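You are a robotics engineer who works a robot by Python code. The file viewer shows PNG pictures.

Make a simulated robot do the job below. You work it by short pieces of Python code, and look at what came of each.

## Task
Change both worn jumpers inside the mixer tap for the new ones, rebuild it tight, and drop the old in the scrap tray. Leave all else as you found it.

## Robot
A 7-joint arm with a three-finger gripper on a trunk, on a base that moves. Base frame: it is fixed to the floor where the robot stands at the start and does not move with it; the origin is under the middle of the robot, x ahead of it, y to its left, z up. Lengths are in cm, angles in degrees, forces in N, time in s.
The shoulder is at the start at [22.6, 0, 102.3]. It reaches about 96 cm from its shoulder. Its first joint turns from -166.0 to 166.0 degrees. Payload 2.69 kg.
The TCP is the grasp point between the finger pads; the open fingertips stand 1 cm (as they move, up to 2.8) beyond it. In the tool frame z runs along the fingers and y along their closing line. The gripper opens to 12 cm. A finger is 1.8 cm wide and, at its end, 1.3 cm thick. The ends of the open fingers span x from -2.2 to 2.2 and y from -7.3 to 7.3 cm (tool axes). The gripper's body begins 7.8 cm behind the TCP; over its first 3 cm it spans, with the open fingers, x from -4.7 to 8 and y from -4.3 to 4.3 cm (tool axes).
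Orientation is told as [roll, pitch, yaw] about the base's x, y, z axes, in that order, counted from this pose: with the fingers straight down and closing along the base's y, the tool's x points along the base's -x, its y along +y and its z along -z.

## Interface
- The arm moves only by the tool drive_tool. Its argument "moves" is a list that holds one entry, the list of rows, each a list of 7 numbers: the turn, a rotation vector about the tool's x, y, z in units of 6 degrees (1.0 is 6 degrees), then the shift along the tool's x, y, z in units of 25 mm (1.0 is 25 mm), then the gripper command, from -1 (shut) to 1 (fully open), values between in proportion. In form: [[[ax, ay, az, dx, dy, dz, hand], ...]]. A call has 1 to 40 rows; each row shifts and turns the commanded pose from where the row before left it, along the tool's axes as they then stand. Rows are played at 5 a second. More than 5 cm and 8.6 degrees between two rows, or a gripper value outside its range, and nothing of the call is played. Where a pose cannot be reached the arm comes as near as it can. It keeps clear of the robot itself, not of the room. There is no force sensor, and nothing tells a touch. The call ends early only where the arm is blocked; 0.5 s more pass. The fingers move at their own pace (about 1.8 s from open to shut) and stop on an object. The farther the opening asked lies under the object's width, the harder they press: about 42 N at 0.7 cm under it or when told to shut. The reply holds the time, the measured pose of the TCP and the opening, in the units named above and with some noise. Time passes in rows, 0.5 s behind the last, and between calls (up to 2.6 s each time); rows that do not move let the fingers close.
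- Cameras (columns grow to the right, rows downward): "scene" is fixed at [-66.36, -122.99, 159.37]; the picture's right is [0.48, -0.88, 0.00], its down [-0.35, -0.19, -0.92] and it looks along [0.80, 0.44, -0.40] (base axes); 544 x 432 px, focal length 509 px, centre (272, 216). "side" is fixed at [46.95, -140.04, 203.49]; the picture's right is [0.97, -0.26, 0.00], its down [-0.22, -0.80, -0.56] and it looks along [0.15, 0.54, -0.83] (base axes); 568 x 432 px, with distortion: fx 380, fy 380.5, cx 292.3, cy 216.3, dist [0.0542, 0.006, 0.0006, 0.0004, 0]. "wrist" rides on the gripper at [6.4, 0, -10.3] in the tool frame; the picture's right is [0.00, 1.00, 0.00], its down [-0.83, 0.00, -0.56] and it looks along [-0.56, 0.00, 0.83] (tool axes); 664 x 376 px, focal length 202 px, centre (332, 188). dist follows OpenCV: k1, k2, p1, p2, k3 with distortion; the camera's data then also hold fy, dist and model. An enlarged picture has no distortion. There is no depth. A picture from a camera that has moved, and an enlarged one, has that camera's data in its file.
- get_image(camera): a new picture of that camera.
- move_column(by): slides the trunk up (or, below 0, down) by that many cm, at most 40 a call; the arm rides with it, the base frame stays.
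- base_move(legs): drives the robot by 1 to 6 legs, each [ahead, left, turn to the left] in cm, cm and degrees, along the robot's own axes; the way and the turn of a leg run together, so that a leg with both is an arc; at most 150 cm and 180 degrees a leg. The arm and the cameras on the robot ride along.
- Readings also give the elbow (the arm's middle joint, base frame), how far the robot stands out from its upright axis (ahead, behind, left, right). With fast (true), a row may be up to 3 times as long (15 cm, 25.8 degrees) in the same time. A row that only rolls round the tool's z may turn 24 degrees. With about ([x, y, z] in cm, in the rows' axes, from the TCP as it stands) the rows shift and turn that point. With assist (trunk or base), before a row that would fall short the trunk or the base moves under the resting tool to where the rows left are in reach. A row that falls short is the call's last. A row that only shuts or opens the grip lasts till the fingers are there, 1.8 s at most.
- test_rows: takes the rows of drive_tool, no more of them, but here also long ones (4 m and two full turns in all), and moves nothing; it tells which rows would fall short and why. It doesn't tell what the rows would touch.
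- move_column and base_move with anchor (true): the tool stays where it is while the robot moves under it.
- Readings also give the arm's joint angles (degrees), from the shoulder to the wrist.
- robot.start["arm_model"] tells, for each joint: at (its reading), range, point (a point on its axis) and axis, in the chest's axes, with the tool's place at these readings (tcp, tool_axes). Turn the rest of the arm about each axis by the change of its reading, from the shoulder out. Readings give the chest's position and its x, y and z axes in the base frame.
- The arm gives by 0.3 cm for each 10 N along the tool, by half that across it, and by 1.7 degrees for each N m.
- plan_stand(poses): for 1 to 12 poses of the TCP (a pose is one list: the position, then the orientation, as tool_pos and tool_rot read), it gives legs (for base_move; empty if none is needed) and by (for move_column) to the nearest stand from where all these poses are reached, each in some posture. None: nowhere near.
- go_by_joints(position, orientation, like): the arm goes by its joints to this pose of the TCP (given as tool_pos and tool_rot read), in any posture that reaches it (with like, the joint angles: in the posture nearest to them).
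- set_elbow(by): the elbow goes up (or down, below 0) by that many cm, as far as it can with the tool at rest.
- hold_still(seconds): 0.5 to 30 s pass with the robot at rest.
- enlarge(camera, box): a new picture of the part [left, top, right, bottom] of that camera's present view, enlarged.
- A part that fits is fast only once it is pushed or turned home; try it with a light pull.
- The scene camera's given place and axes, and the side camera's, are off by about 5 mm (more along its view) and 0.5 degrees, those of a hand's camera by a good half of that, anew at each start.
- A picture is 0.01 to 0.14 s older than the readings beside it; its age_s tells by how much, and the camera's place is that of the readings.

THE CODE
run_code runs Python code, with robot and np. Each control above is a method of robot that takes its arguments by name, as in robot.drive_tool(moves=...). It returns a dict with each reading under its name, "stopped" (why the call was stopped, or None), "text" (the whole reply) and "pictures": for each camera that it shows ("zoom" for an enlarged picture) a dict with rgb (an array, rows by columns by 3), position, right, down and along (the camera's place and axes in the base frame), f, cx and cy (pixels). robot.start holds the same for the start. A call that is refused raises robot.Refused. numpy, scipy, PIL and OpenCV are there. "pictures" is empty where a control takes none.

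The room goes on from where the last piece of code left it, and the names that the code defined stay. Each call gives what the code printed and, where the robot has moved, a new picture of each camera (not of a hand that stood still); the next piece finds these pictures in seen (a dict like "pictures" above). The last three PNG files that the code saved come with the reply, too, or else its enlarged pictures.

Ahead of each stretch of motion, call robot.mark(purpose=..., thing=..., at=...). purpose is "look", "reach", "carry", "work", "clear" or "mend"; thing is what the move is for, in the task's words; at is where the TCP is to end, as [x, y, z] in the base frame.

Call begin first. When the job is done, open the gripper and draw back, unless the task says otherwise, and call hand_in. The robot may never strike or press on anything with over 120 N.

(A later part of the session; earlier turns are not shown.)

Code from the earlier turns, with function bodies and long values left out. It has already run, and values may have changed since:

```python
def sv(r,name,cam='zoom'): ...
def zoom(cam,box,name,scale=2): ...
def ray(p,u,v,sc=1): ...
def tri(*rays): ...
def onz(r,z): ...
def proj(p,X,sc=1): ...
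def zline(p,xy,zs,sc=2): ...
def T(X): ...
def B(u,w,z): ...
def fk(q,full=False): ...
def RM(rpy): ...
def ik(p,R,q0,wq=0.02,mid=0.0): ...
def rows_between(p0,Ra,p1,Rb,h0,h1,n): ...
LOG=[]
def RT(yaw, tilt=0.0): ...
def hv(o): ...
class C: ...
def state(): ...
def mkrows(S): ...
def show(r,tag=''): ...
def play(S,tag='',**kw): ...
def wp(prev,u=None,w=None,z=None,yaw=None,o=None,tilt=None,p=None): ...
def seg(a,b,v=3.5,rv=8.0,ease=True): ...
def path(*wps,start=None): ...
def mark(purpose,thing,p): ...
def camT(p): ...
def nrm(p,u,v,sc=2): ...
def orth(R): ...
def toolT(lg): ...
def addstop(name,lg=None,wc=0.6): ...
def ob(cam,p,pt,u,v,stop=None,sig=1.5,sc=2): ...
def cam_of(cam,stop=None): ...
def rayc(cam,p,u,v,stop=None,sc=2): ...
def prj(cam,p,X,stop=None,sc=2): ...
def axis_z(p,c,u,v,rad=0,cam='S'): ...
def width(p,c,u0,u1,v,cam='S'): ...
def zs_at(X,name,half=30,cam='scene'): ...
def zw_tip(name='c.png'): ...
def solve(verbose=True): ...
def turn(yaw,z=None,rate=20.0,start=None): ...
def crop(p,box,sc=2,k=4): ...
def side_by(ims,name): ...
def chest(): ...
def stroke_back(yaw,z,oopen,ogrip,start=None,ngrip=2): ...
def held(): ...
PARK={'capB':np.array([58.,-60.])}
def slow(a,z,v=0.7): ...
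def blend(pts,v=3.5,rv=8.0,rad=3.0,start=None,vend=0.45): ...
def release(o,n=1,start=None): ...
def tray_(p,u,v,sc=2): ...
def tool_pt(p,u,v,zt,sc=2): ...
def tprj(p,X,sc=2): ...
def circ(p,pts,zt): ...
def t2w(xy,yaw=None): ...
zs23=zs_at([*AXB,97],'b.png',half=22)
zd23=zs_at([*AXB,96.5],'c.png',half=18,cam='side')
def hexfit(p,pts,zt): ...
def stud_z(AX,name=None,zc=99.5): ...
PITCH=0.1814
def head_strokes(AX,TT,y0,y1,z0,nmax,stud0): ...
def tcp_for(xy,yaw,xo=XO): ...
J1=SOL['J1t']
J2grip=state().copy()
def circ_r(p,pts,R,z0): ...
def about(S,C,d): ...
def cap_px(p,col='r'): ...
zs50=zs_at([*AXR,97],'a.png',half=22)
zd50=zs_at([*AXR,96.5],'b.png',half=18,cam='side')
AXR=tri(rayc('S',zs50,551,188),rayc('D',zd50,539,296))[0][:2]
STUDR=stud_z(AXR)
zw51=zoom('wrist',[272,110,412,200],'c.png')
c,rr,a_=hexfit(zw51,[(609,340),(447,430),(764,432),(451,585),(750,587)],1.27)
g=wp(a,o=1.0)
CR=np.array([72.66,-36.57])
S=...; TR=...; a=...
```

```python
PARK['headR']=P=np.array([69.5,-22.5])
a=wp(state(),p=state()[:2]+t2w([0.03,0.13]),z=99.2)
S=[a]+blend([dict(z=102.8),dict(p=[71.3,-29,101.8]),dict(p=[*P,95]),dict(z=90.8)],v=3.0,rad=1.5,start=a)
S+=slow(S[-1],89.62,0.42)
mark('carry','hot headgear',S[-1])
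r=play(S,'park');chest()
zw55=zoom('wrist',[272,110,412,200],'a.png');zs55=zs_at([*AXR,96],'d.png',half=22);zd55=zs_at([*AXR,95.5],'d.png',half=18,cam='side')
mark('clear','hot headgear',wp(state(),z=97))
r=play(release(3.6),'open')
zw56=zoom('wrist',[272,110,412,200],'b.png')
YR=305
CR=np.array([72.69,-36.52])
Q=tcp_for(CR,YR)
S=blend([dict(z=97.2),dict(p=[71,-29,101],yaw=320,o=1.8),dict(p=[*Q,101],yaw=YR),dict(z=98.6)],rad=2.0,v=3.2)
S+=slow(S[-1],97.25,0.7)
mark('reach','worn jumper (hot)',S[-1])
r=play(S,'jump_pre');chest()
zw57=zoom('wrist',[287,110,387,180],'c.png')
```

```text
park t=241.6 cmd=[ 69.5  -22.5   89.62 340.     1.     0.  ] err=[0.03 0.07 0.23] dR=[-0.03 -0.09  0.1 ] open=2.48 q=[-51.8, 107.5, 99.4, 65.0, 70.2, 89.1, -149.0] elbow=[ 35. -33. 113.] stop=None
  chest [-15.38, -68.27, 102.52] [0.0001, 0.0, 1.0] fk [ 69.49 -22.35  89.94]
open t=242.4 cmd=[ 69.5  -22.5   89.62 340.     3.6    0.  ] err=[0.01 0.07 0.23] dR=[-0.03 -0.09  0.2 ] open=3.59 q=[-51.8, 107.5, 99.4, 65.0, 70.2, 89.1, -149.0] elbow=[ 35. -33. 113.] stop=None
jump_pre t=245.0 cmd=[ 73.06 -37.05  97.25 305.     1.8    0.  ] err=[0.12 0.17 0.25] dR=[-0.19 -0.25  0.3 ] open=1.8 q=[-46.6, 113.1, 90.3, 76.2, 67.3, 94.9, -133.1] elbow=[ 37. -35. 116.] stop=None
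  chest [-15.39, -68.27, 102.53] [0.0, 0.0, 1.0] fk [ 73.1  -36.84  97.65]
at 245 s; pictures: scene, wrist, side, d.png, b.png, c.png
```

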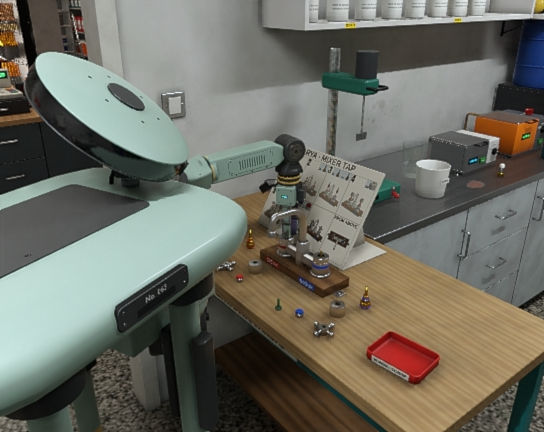

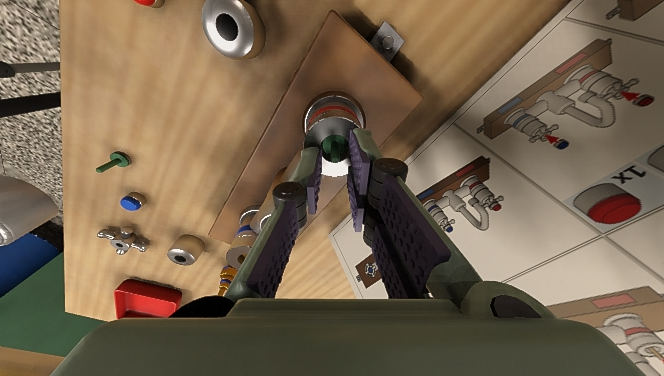

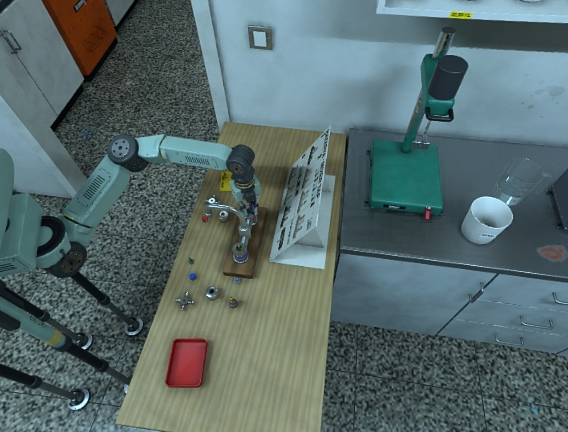

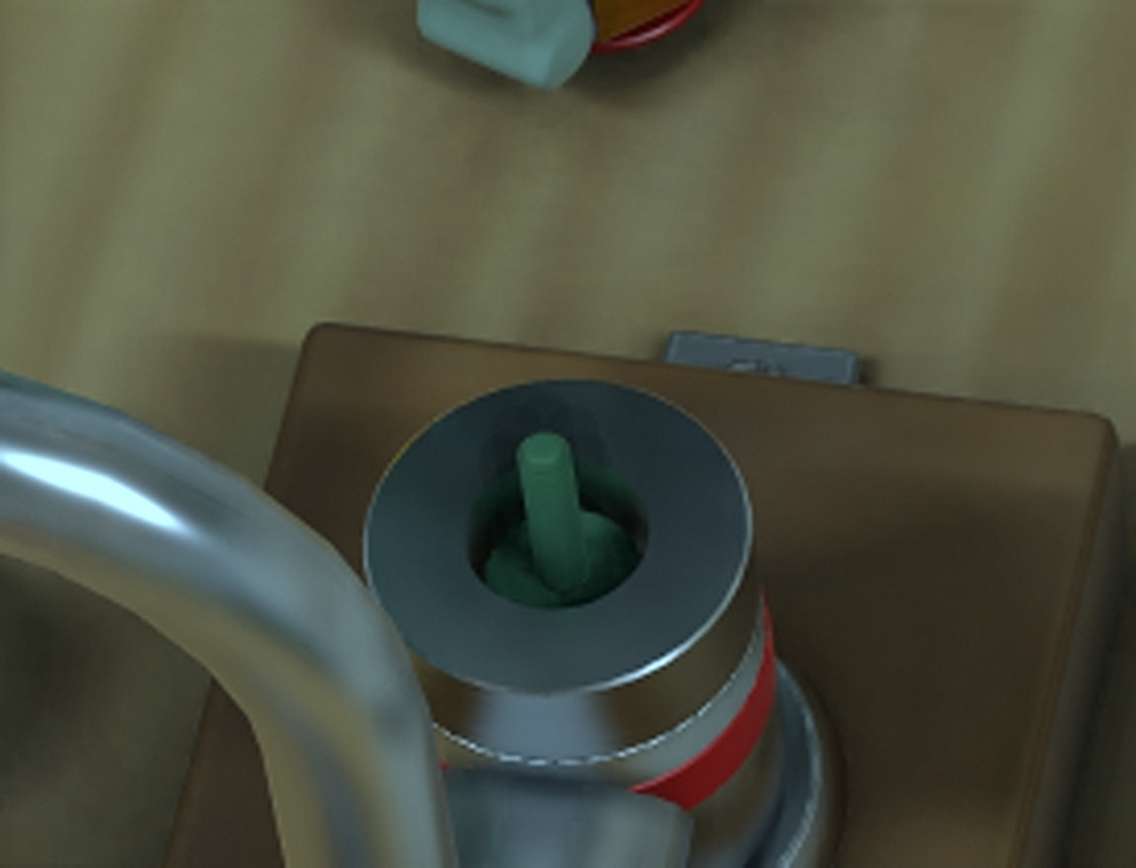

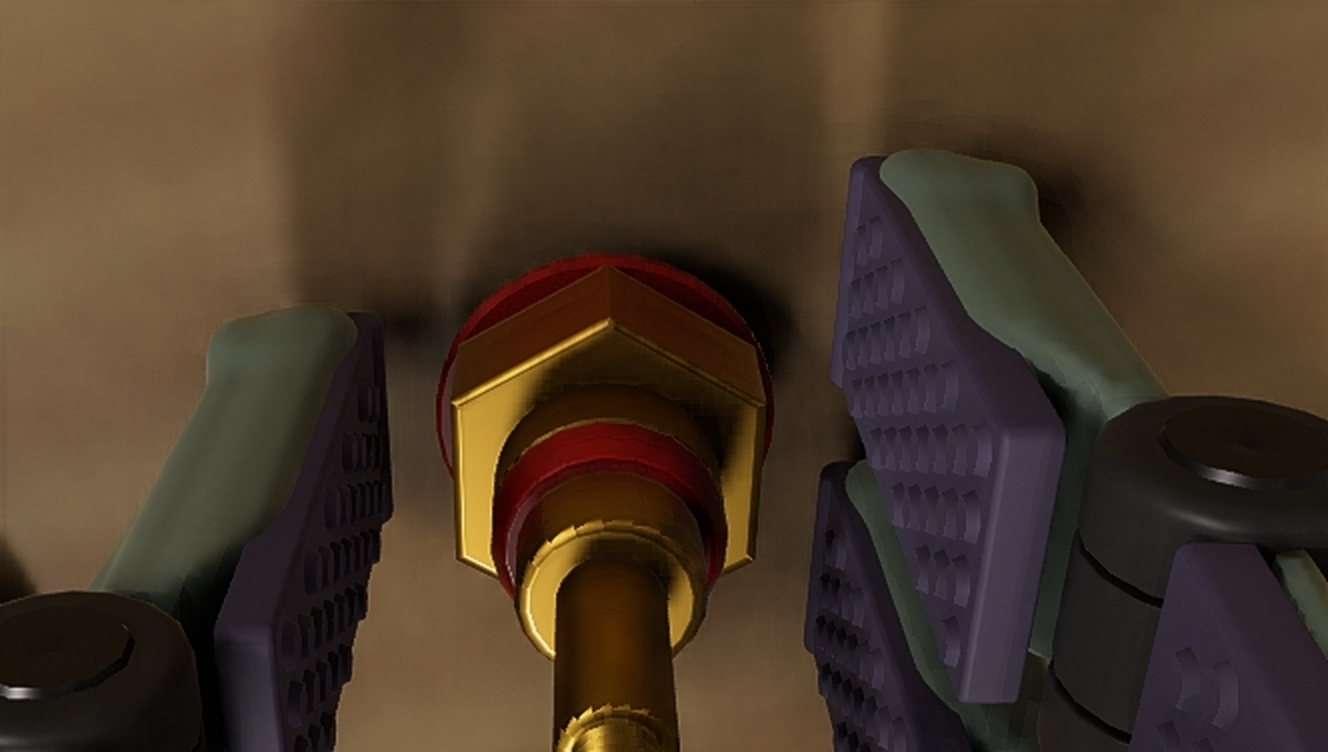

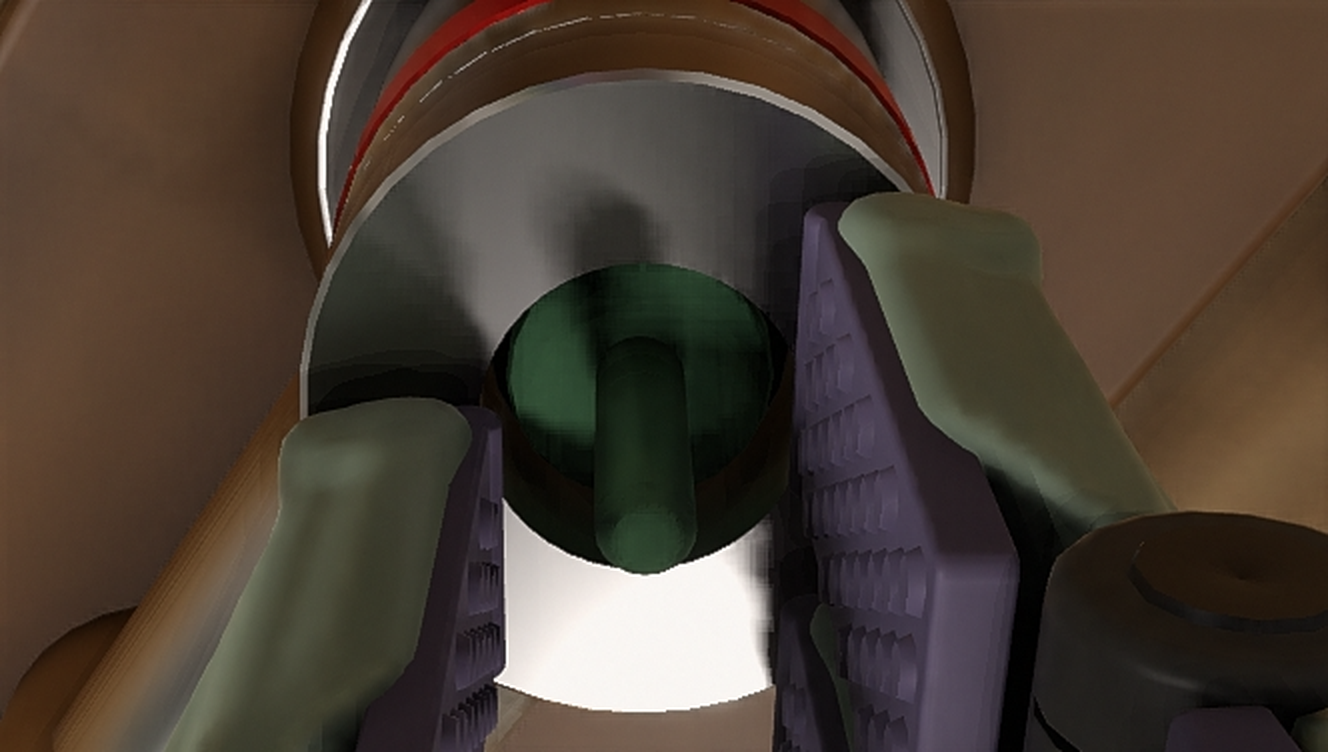

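```python
print(tool_pt(zw57,645,542,0.95),circ_r(zw57,[(648,68),(301,380),(400,165),(890,163),(645,712),(520,692),(760,690)],2.16,2.6))
g=wp(state(),o=0.0)
mark('work','worn jumper (hot)',wp(g,z=98))
r=play([g,g,g]+slow(g,98.0,0.38),'pull');chest()
assert 0.45<LOG[-1]['o']<0.7
PARK['oldR']=P=np.array([54.,-20.8])
Q=tcp_for(P,YR)
S=blend([dict(z=101.0),dict(p=[66,-32.5,100]),dict(p=[*Q,95.5]),dict(z=91.3)],v=3.5,rad=1.6)
S+=slow(S[-1],90.1,0.42)
mark('carry','worn jumper (hot)',S[-1])
r=play(S,'park');chest()
zd58=zs_at([*AXR,94.5],'a.png',half=16,cam='side')
mark('clear','worn jumper (hot)',wp(state(),z=93))
r=play(release(2.0),'open')
zw58=zoom('wrist',[287,110,387,180],'b.png')
J1xy=J2grip[:2]+t2w([0.7,0],215)+t2w([1.84-0.52,-3.66+0.16],215);print(J1xy,J1)
Q=tcp_for(J1xy,YR,0.68)
S=blend([dict(z=93.6),dict(p=[*Q,93.6]),dict(z=92.0)],v=2.6,rad=1.2)
S+=slow(S[-1],90.68,0.7)
mark('reach','new jumper',S[-1])
r=play(S,'new_pre');chest()
zw59=zoom('wrist',[287,110,387,180],'c.png')
```

```text
[ 0.65 -0.03  0.95] (array([ 0.73, -0.03]), np.float64(2.598147749066353))
pull t=247.0 cmd=[ 73.06 -37.05  98.   305.     0.     0.  ] err=[0.12 0.14 0.16] dR=[-0.19 -0.25  0.3 ] open=0.62 q=[-46.5, 113.5, 90.0, 75.6, 67.0, 95.4, -132.8] elbow=[ 37. -35. 117.] stop=None
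  chest [-15.39, -68.27, 102.53] [0.0, 0.0, 1.0] fk [ 73.11 -36.79  98.28]
park t=250.0 cmd=[ 54.37 -21.33  90.1  305.     0.     0.  ] err=[ 0.12 -0.03  0.37] dR=[0.08 0.06 0.3 ] open=0.62 q=[-77.6, 106.6, 89.5, 91.1, 73.5, 90.3, -116.2] elbow=[ 20. -30. 113.] stop=None
  chest [-15.35, -68.43, 102.68] [0.0, 0.0, 1.0] fk [ 54.51 -21.37  90.57]
open t=250.8 cmd=[ 54.37 -21.33  90.1  305.     2.     0.  ] err=[ 0.12 -0.01  0.36] dR=[0.08 0.06 0.3 ] open=1.99 q=[-77.6, 106.6, 89.5, 91.1, 73.5, 90.3, -116.1] elbow=[ 19. -31. 113.] stop=None
[ 58.28 -15.75] [ 58.41 -15.88  89.97]
new_pre t=252.9 cmd=[ 58.67 -16.31  90.68 305.     2.     0.  ] err=[ 0.08 -0.04  0.16] dR=[0.02 0.14 0.3 ] open=1.99 q=[-67.7, 105.4, 92.3, 73.1, 74.7, 92.4, -107.9] elbow=[ 25. -30. 112.] stop=None
  chest [-15.35, -68.44, 102.68] [0.0, 0.0, 1.0] fk [ 58.79 -16.28  90.95]
at 253 s; pictures: scene, wrist, side, a.png, b.png, c.png
```

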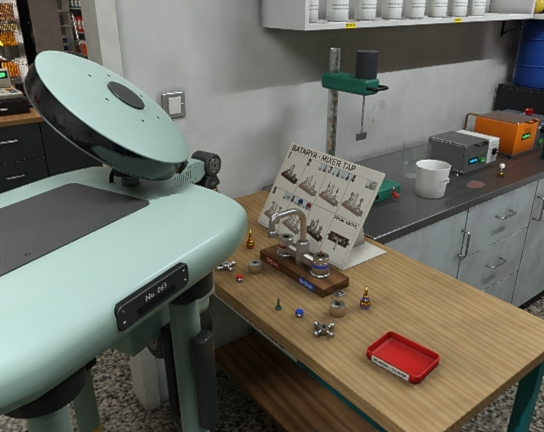

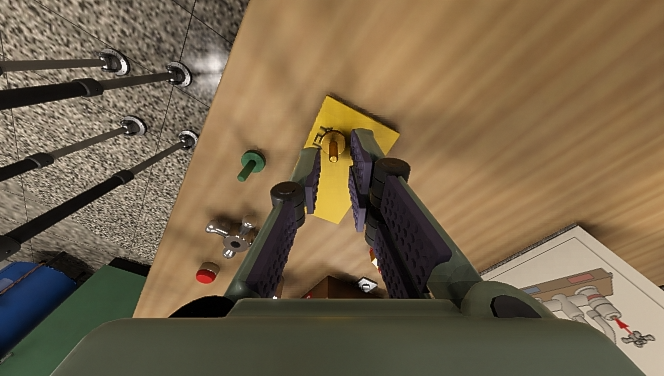

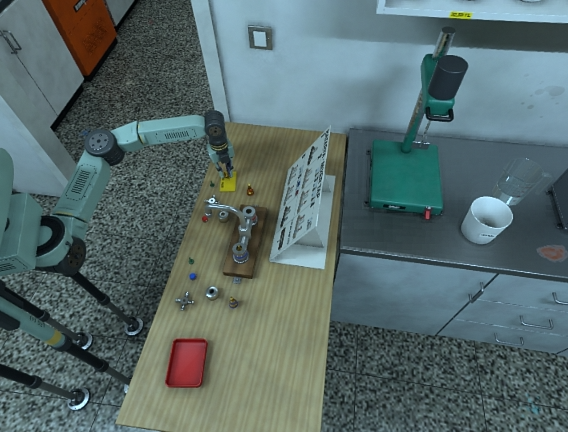

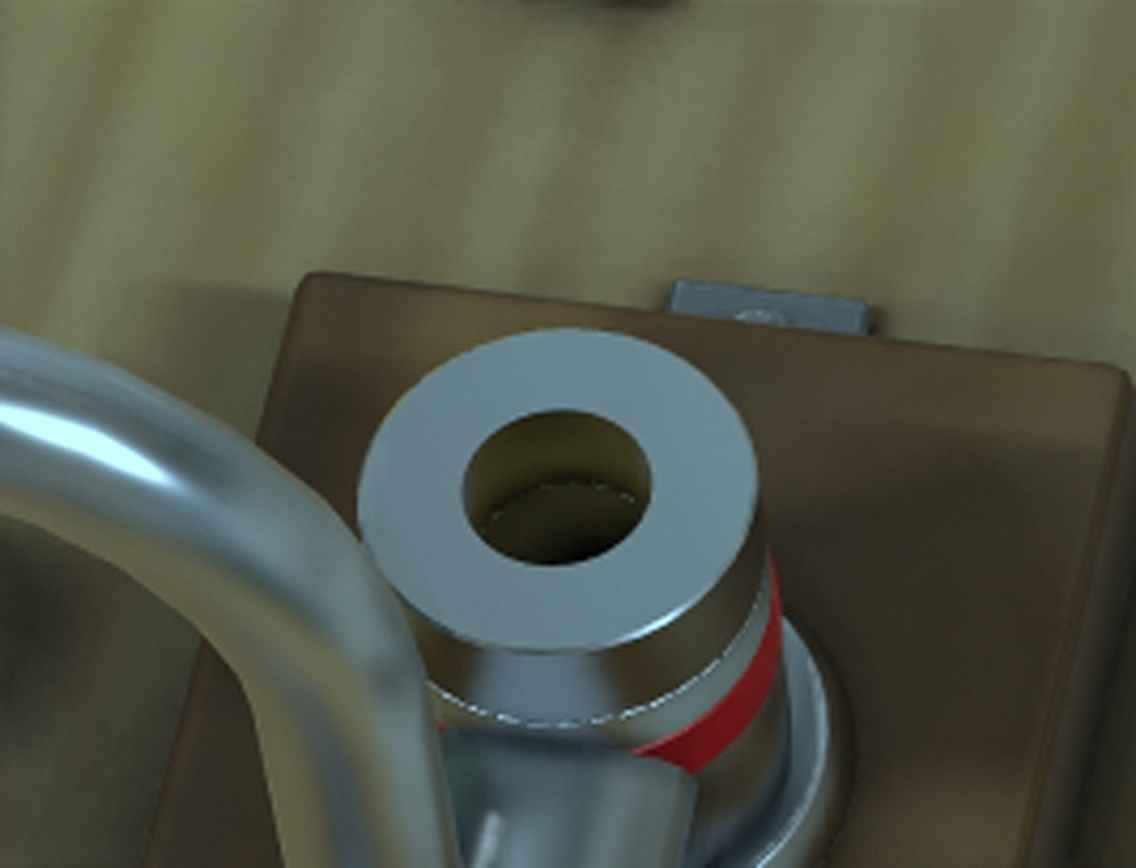

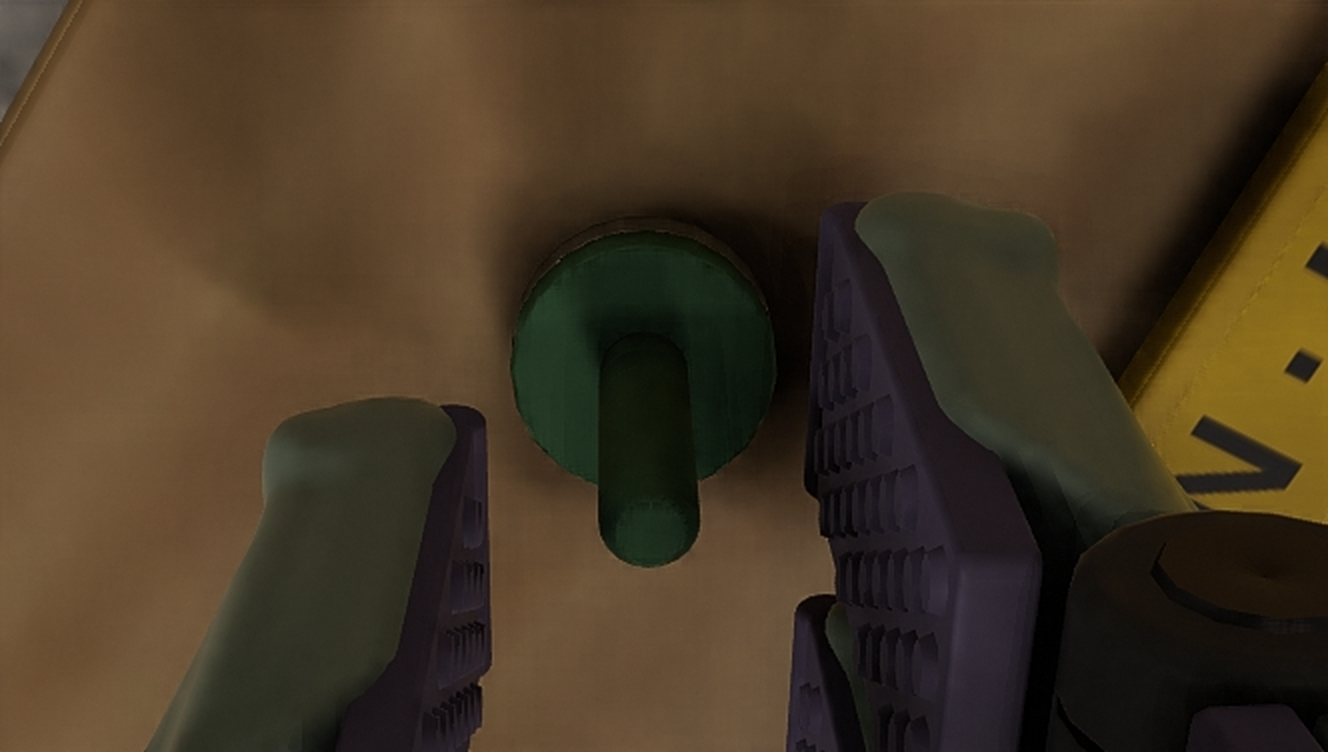

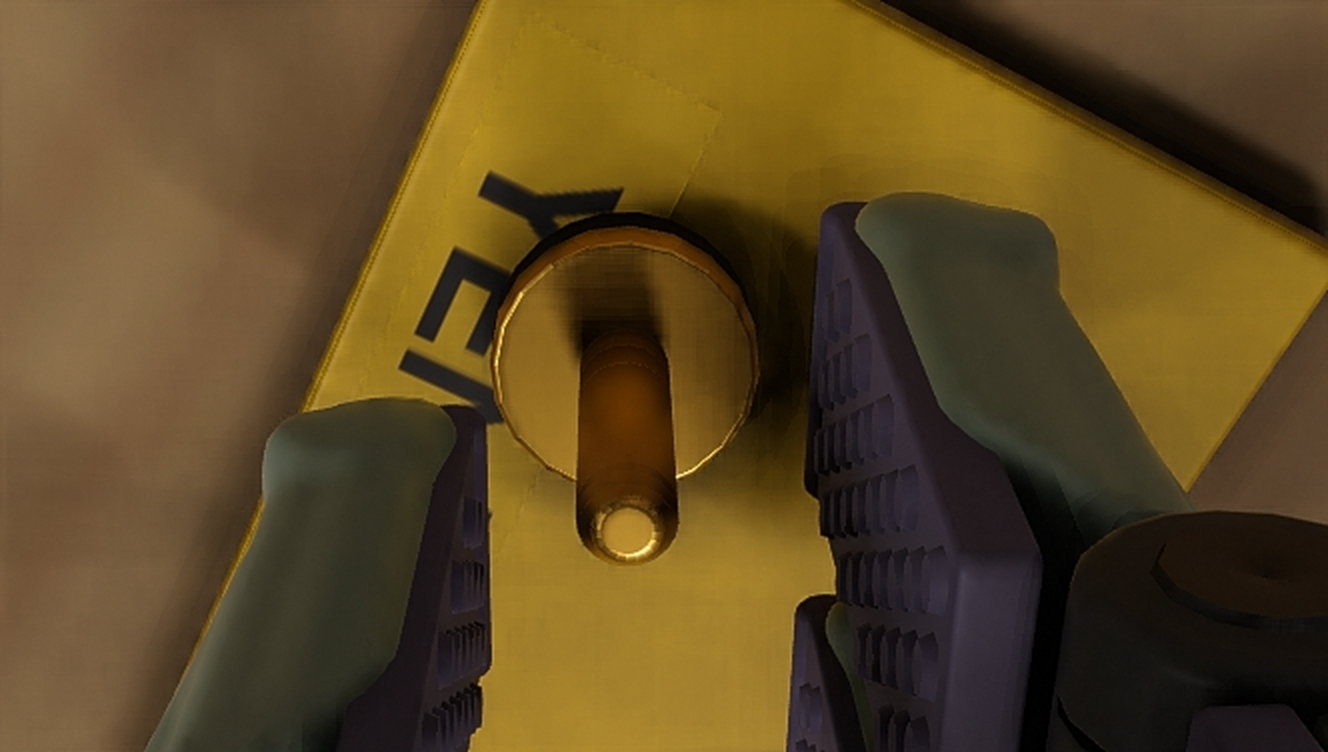

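```python
c=tool_pt(zw59,628,531,0.85);print(c)
a=wp(state(),p=state()[:2]+t2w([c[0]-0.68,c[1]+0.02]));g=wp(a,o=0.0)
mark('reach','new jumper',g)
r=play([a,a,g,g],'grip');chest()
zw60=zoom('wrist',[287,110,387,180],'a.png')
assert 0.45<LOG[-1]['o']<0.7
Q=tcp_for(CR,YR,0.68)
S=blend([dict(z=95),dict(p=[62,-23,100.6]),dict(p=[*Q,100.8]),dict(z=99.15)],v=3.8,rad=3)
mark('carry','new jumper',[*Q,97.3])
r=play(S,'to_bore');chest()
zs61=zs_at([*AXR,96],'b.png',half=22);zw61=zoom('wrist',[287,100,387,170],'c.png')
```

```text
[ 0.77 -0.13  0.85]
grip t=254.5 cmd=[ 58.53 -16.3   90.68 305.     0.     0.  ] err=[-0.05 -0.02  0.24] dR=[0.08 0.06 0.3 ] open=0.6 q=[-68.0, 105.5, 92.2, 73.5, 74.6, 92.3, -108.0] elbow=[ 26. -30. 112.] stop=None
  chest [-15.35, -68.43, 102.68] [0.0, 0.0, 1.0] fk [ 58.67 -16.33  91.03]
to_bore t=257.0 cmd=[ 73.08 -37.08  99.15 305.     0.     0.  ] err=[ 0.09 -0.01  0.31] dR=[-0.25 -0.17  0.3 ] open=0.6 q=[-46.1, 114.2, 89.2, 74.6, 66.6, 96.8, -132.6] elbow=[ 37. -36. 117.] stop=None
  chest [-15.37, -68.52, 102.26] [-0.0002, -0.0001, 1.0] fk [ 73.19 -37.19  99.28]
at 257 s; pictures: scene, wrist, side, a.png, b.png, c.png
```

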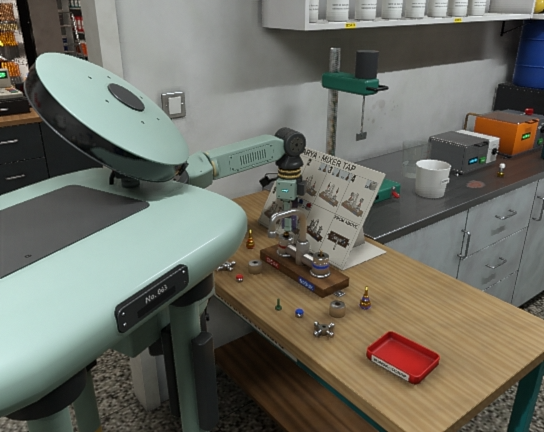

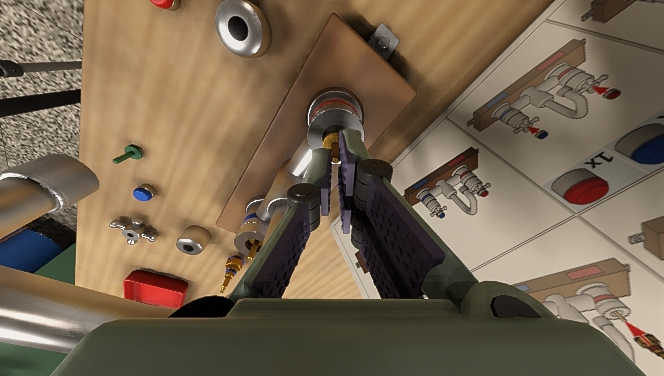

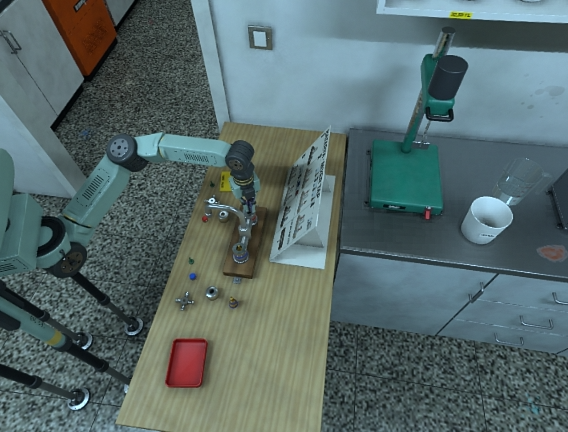

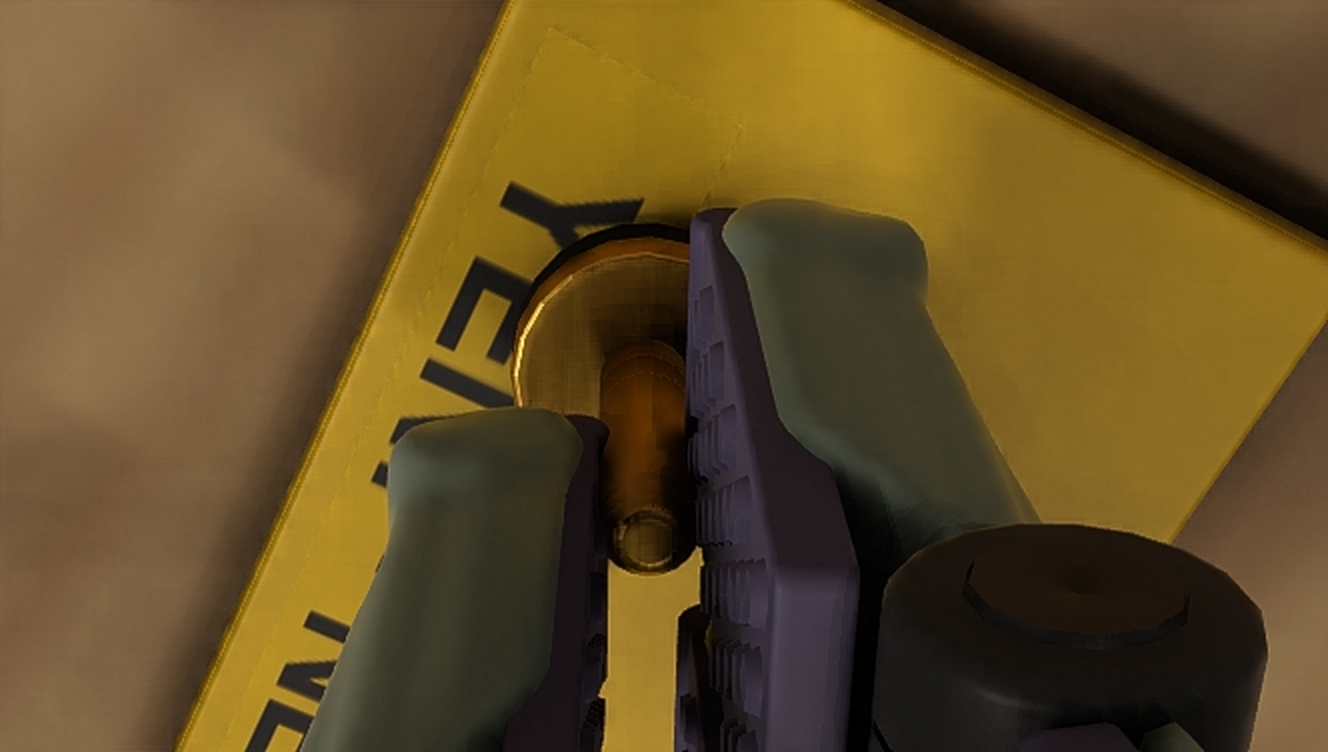

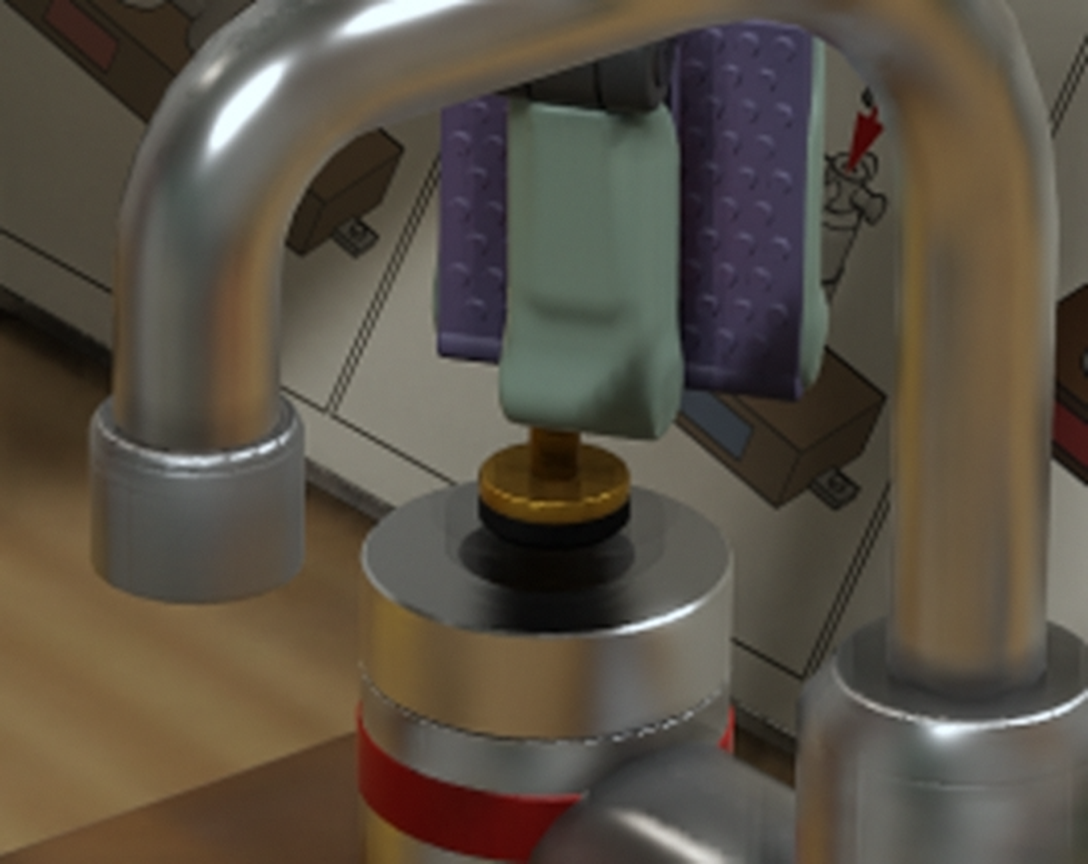

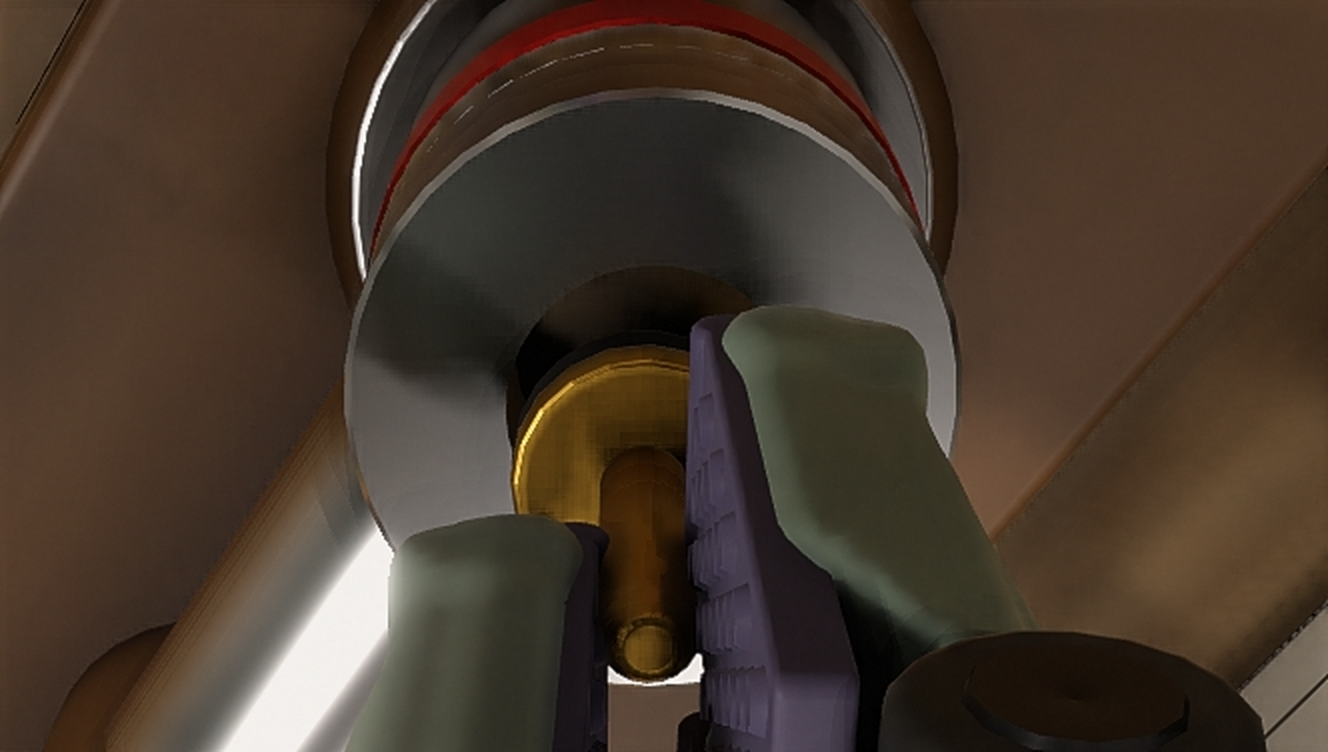

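```python
c,z=circ_r(zw61,[(655,88),(344,400),(962,390),(430,180),(878,180),(390,548),(650,686)],2.16,4.5);print(c,z,tool_pt(zw61,647,649,0.85))
a=wp(state(),p=state()[:2]+t2w([0.08,0.07]))
S=[a]+slow(a,97.5,0.5)+[wp(a,z=97.1),wp(a,z=96.8)]
mark('work','new jumper',S[-1])
r=play(S,'seat');chest()
zs62=zs_at([*AXR,96],'a.png',half=22);zw62=zoom('wrist',[287,110,387,180],'b.png')
```

```text
[0.82 0.06] 4.419530373410586 [ 0.7  -0.02  0.85]
seat t=258.7 cmd=[ 73.09 -36.97  96.8  305.     0.     0.  ] err=[0.19 0.09 0.72] dR=[ 0.04 -0.58  0.3 ] open=0.6 q=[-46.8, 113.0, 90.1, 76.5, 67.8, 94.7, -133.2] elbow=[ 37. -35. 116.] stop=None
  chest [-15.39, -68.52, 102.28] [-0.0005, -0.0001, 1.0] fk [ 73.22 -36.94  97.41]
at 259 s; pictures: scene, wrist, side, a.png, b.png
```

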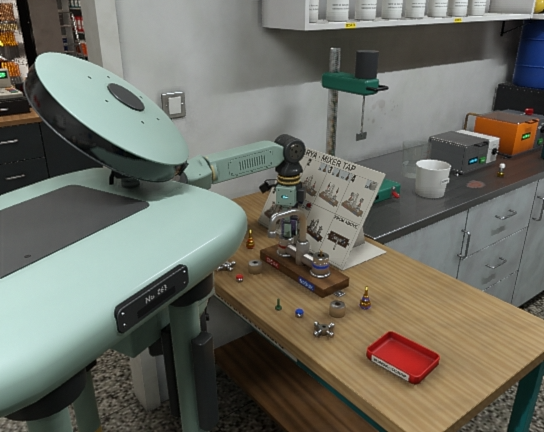

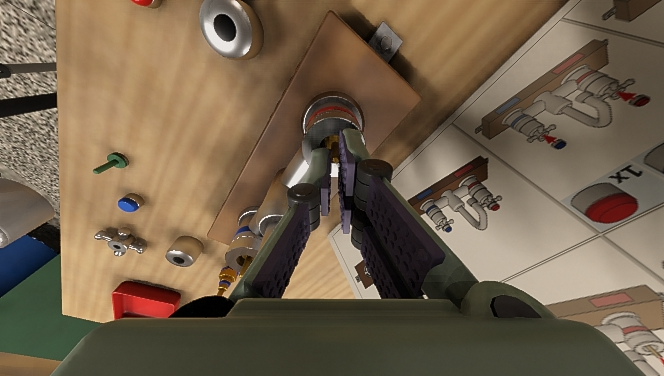

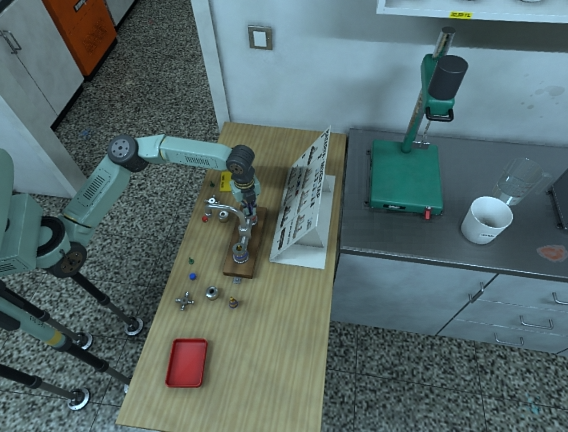

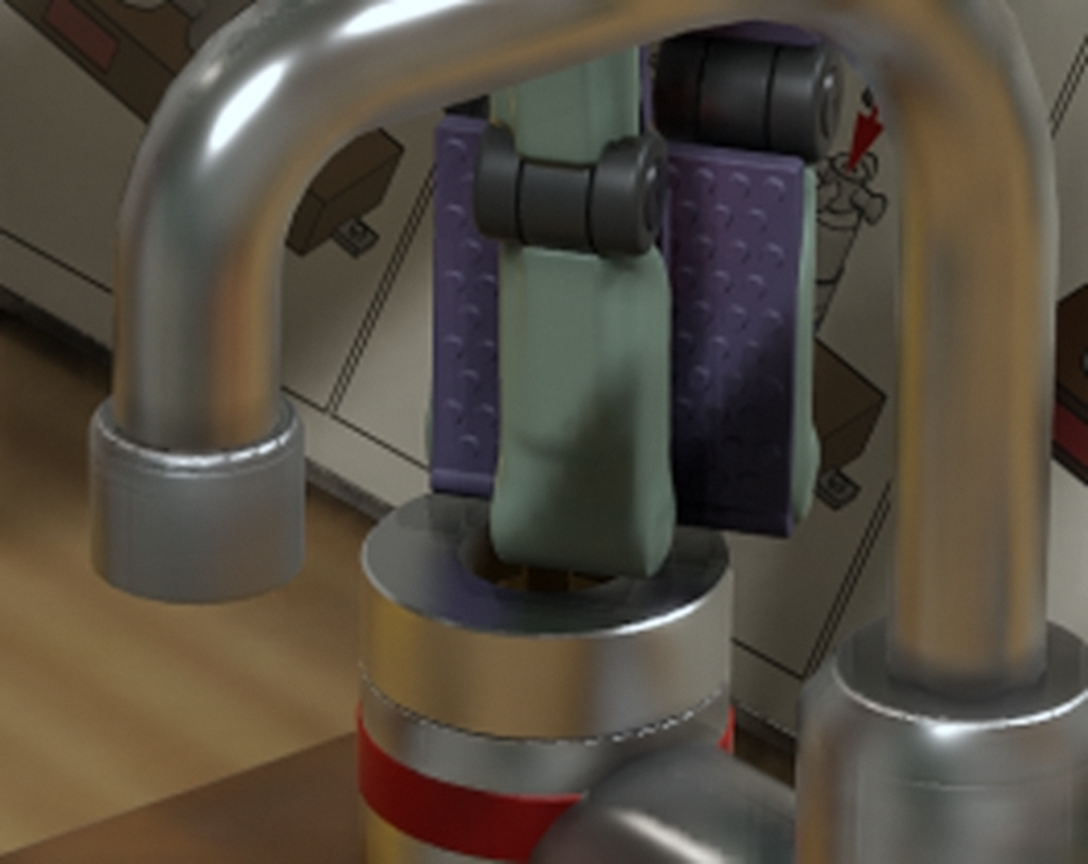

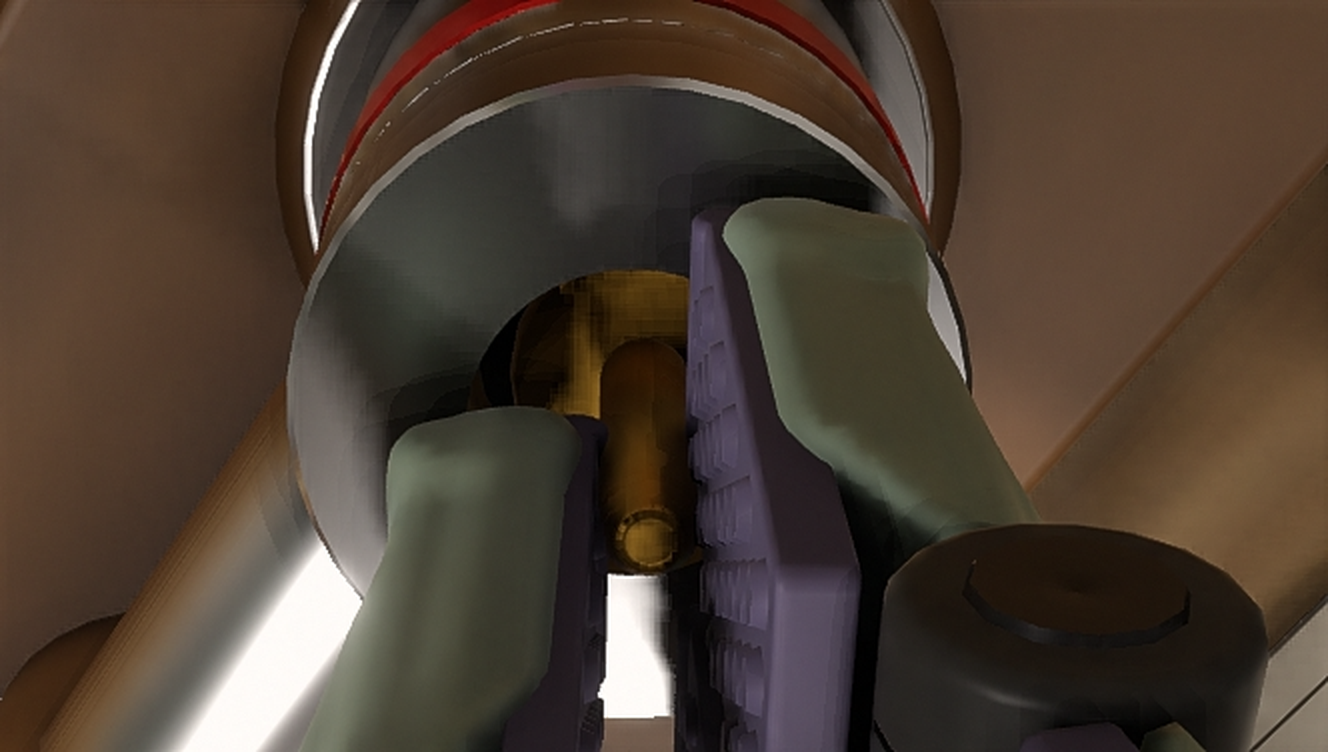

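```python
a=wp(state(),z=97.2,p=state()[:2]+t2w([0,-0.1]))
mark('clear','new jumper',wp(a,z=101))
r=play([a,a,wp(a,o=1.9)],'open')
zw63=zoom('wrist',[287,110,387,180],'a.png')
P=PARK['headR']
S=blend([dict(z=100.6),dict(p=[71,-29,100.6],yaw=322,o=3.6),dict(p=[*P,97.3],yaw=340),dict(z=91)],rad=2.0,v=3.2)
S+=slow(S[-1],89.65,0.7)
mark('reach','hot headgear',S[-1])
r=play(S,'head_pre');chest()
zs64=zs_at([*AXR,96],'d.png',half=22);zd64=zs_at([*AXR,95.5],'d.png',half=18,cam='side');zw64=zoom('wrist',[272,110,412,200],'c.png')
side_by([crop(zs55,(340,330,760,720),k=2),crop(zs64,(340,330,760,720),k=2),crop(zd55,(350,330,770,720),k=2),crop(zd64,(350,330,770,720),k=2)],'b.png')
```

```text
open t=259.5 cmd=[ 73.01 -37.03  97.2  305.     1.9    0.  ] err=[ 0.12 -0.11  0.3 ] dR=[ 0.01 -0.36  0.3 ] open=1.88 q=[-46.8, 113.1, 90.0, 76.7, 67.6, 94.8, -133.4] elbow=[ 37. -36. 116.] stop=None
head_pre t=262.2 cmd=[ 69.5  -22.5   89.65 340.     3.6    0.  ] err=[0.13 0.01 0.27] dR=[-0.01 -0.32  0.1 ] open=3.62 q=[-52.0, 107.4, 98.8, 65.3, 70.6, 89.2, -149.2] elbow=[ 35. -32. 113.] stop=None
  chest [-15.36, -68.52, 102.26] [-0.0001, 0.0, 1.0] fk [ 69.65 -22.63  89.88]
at 262 s; pictures: scene, wrist, side, d.png, c.png, b.png
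```

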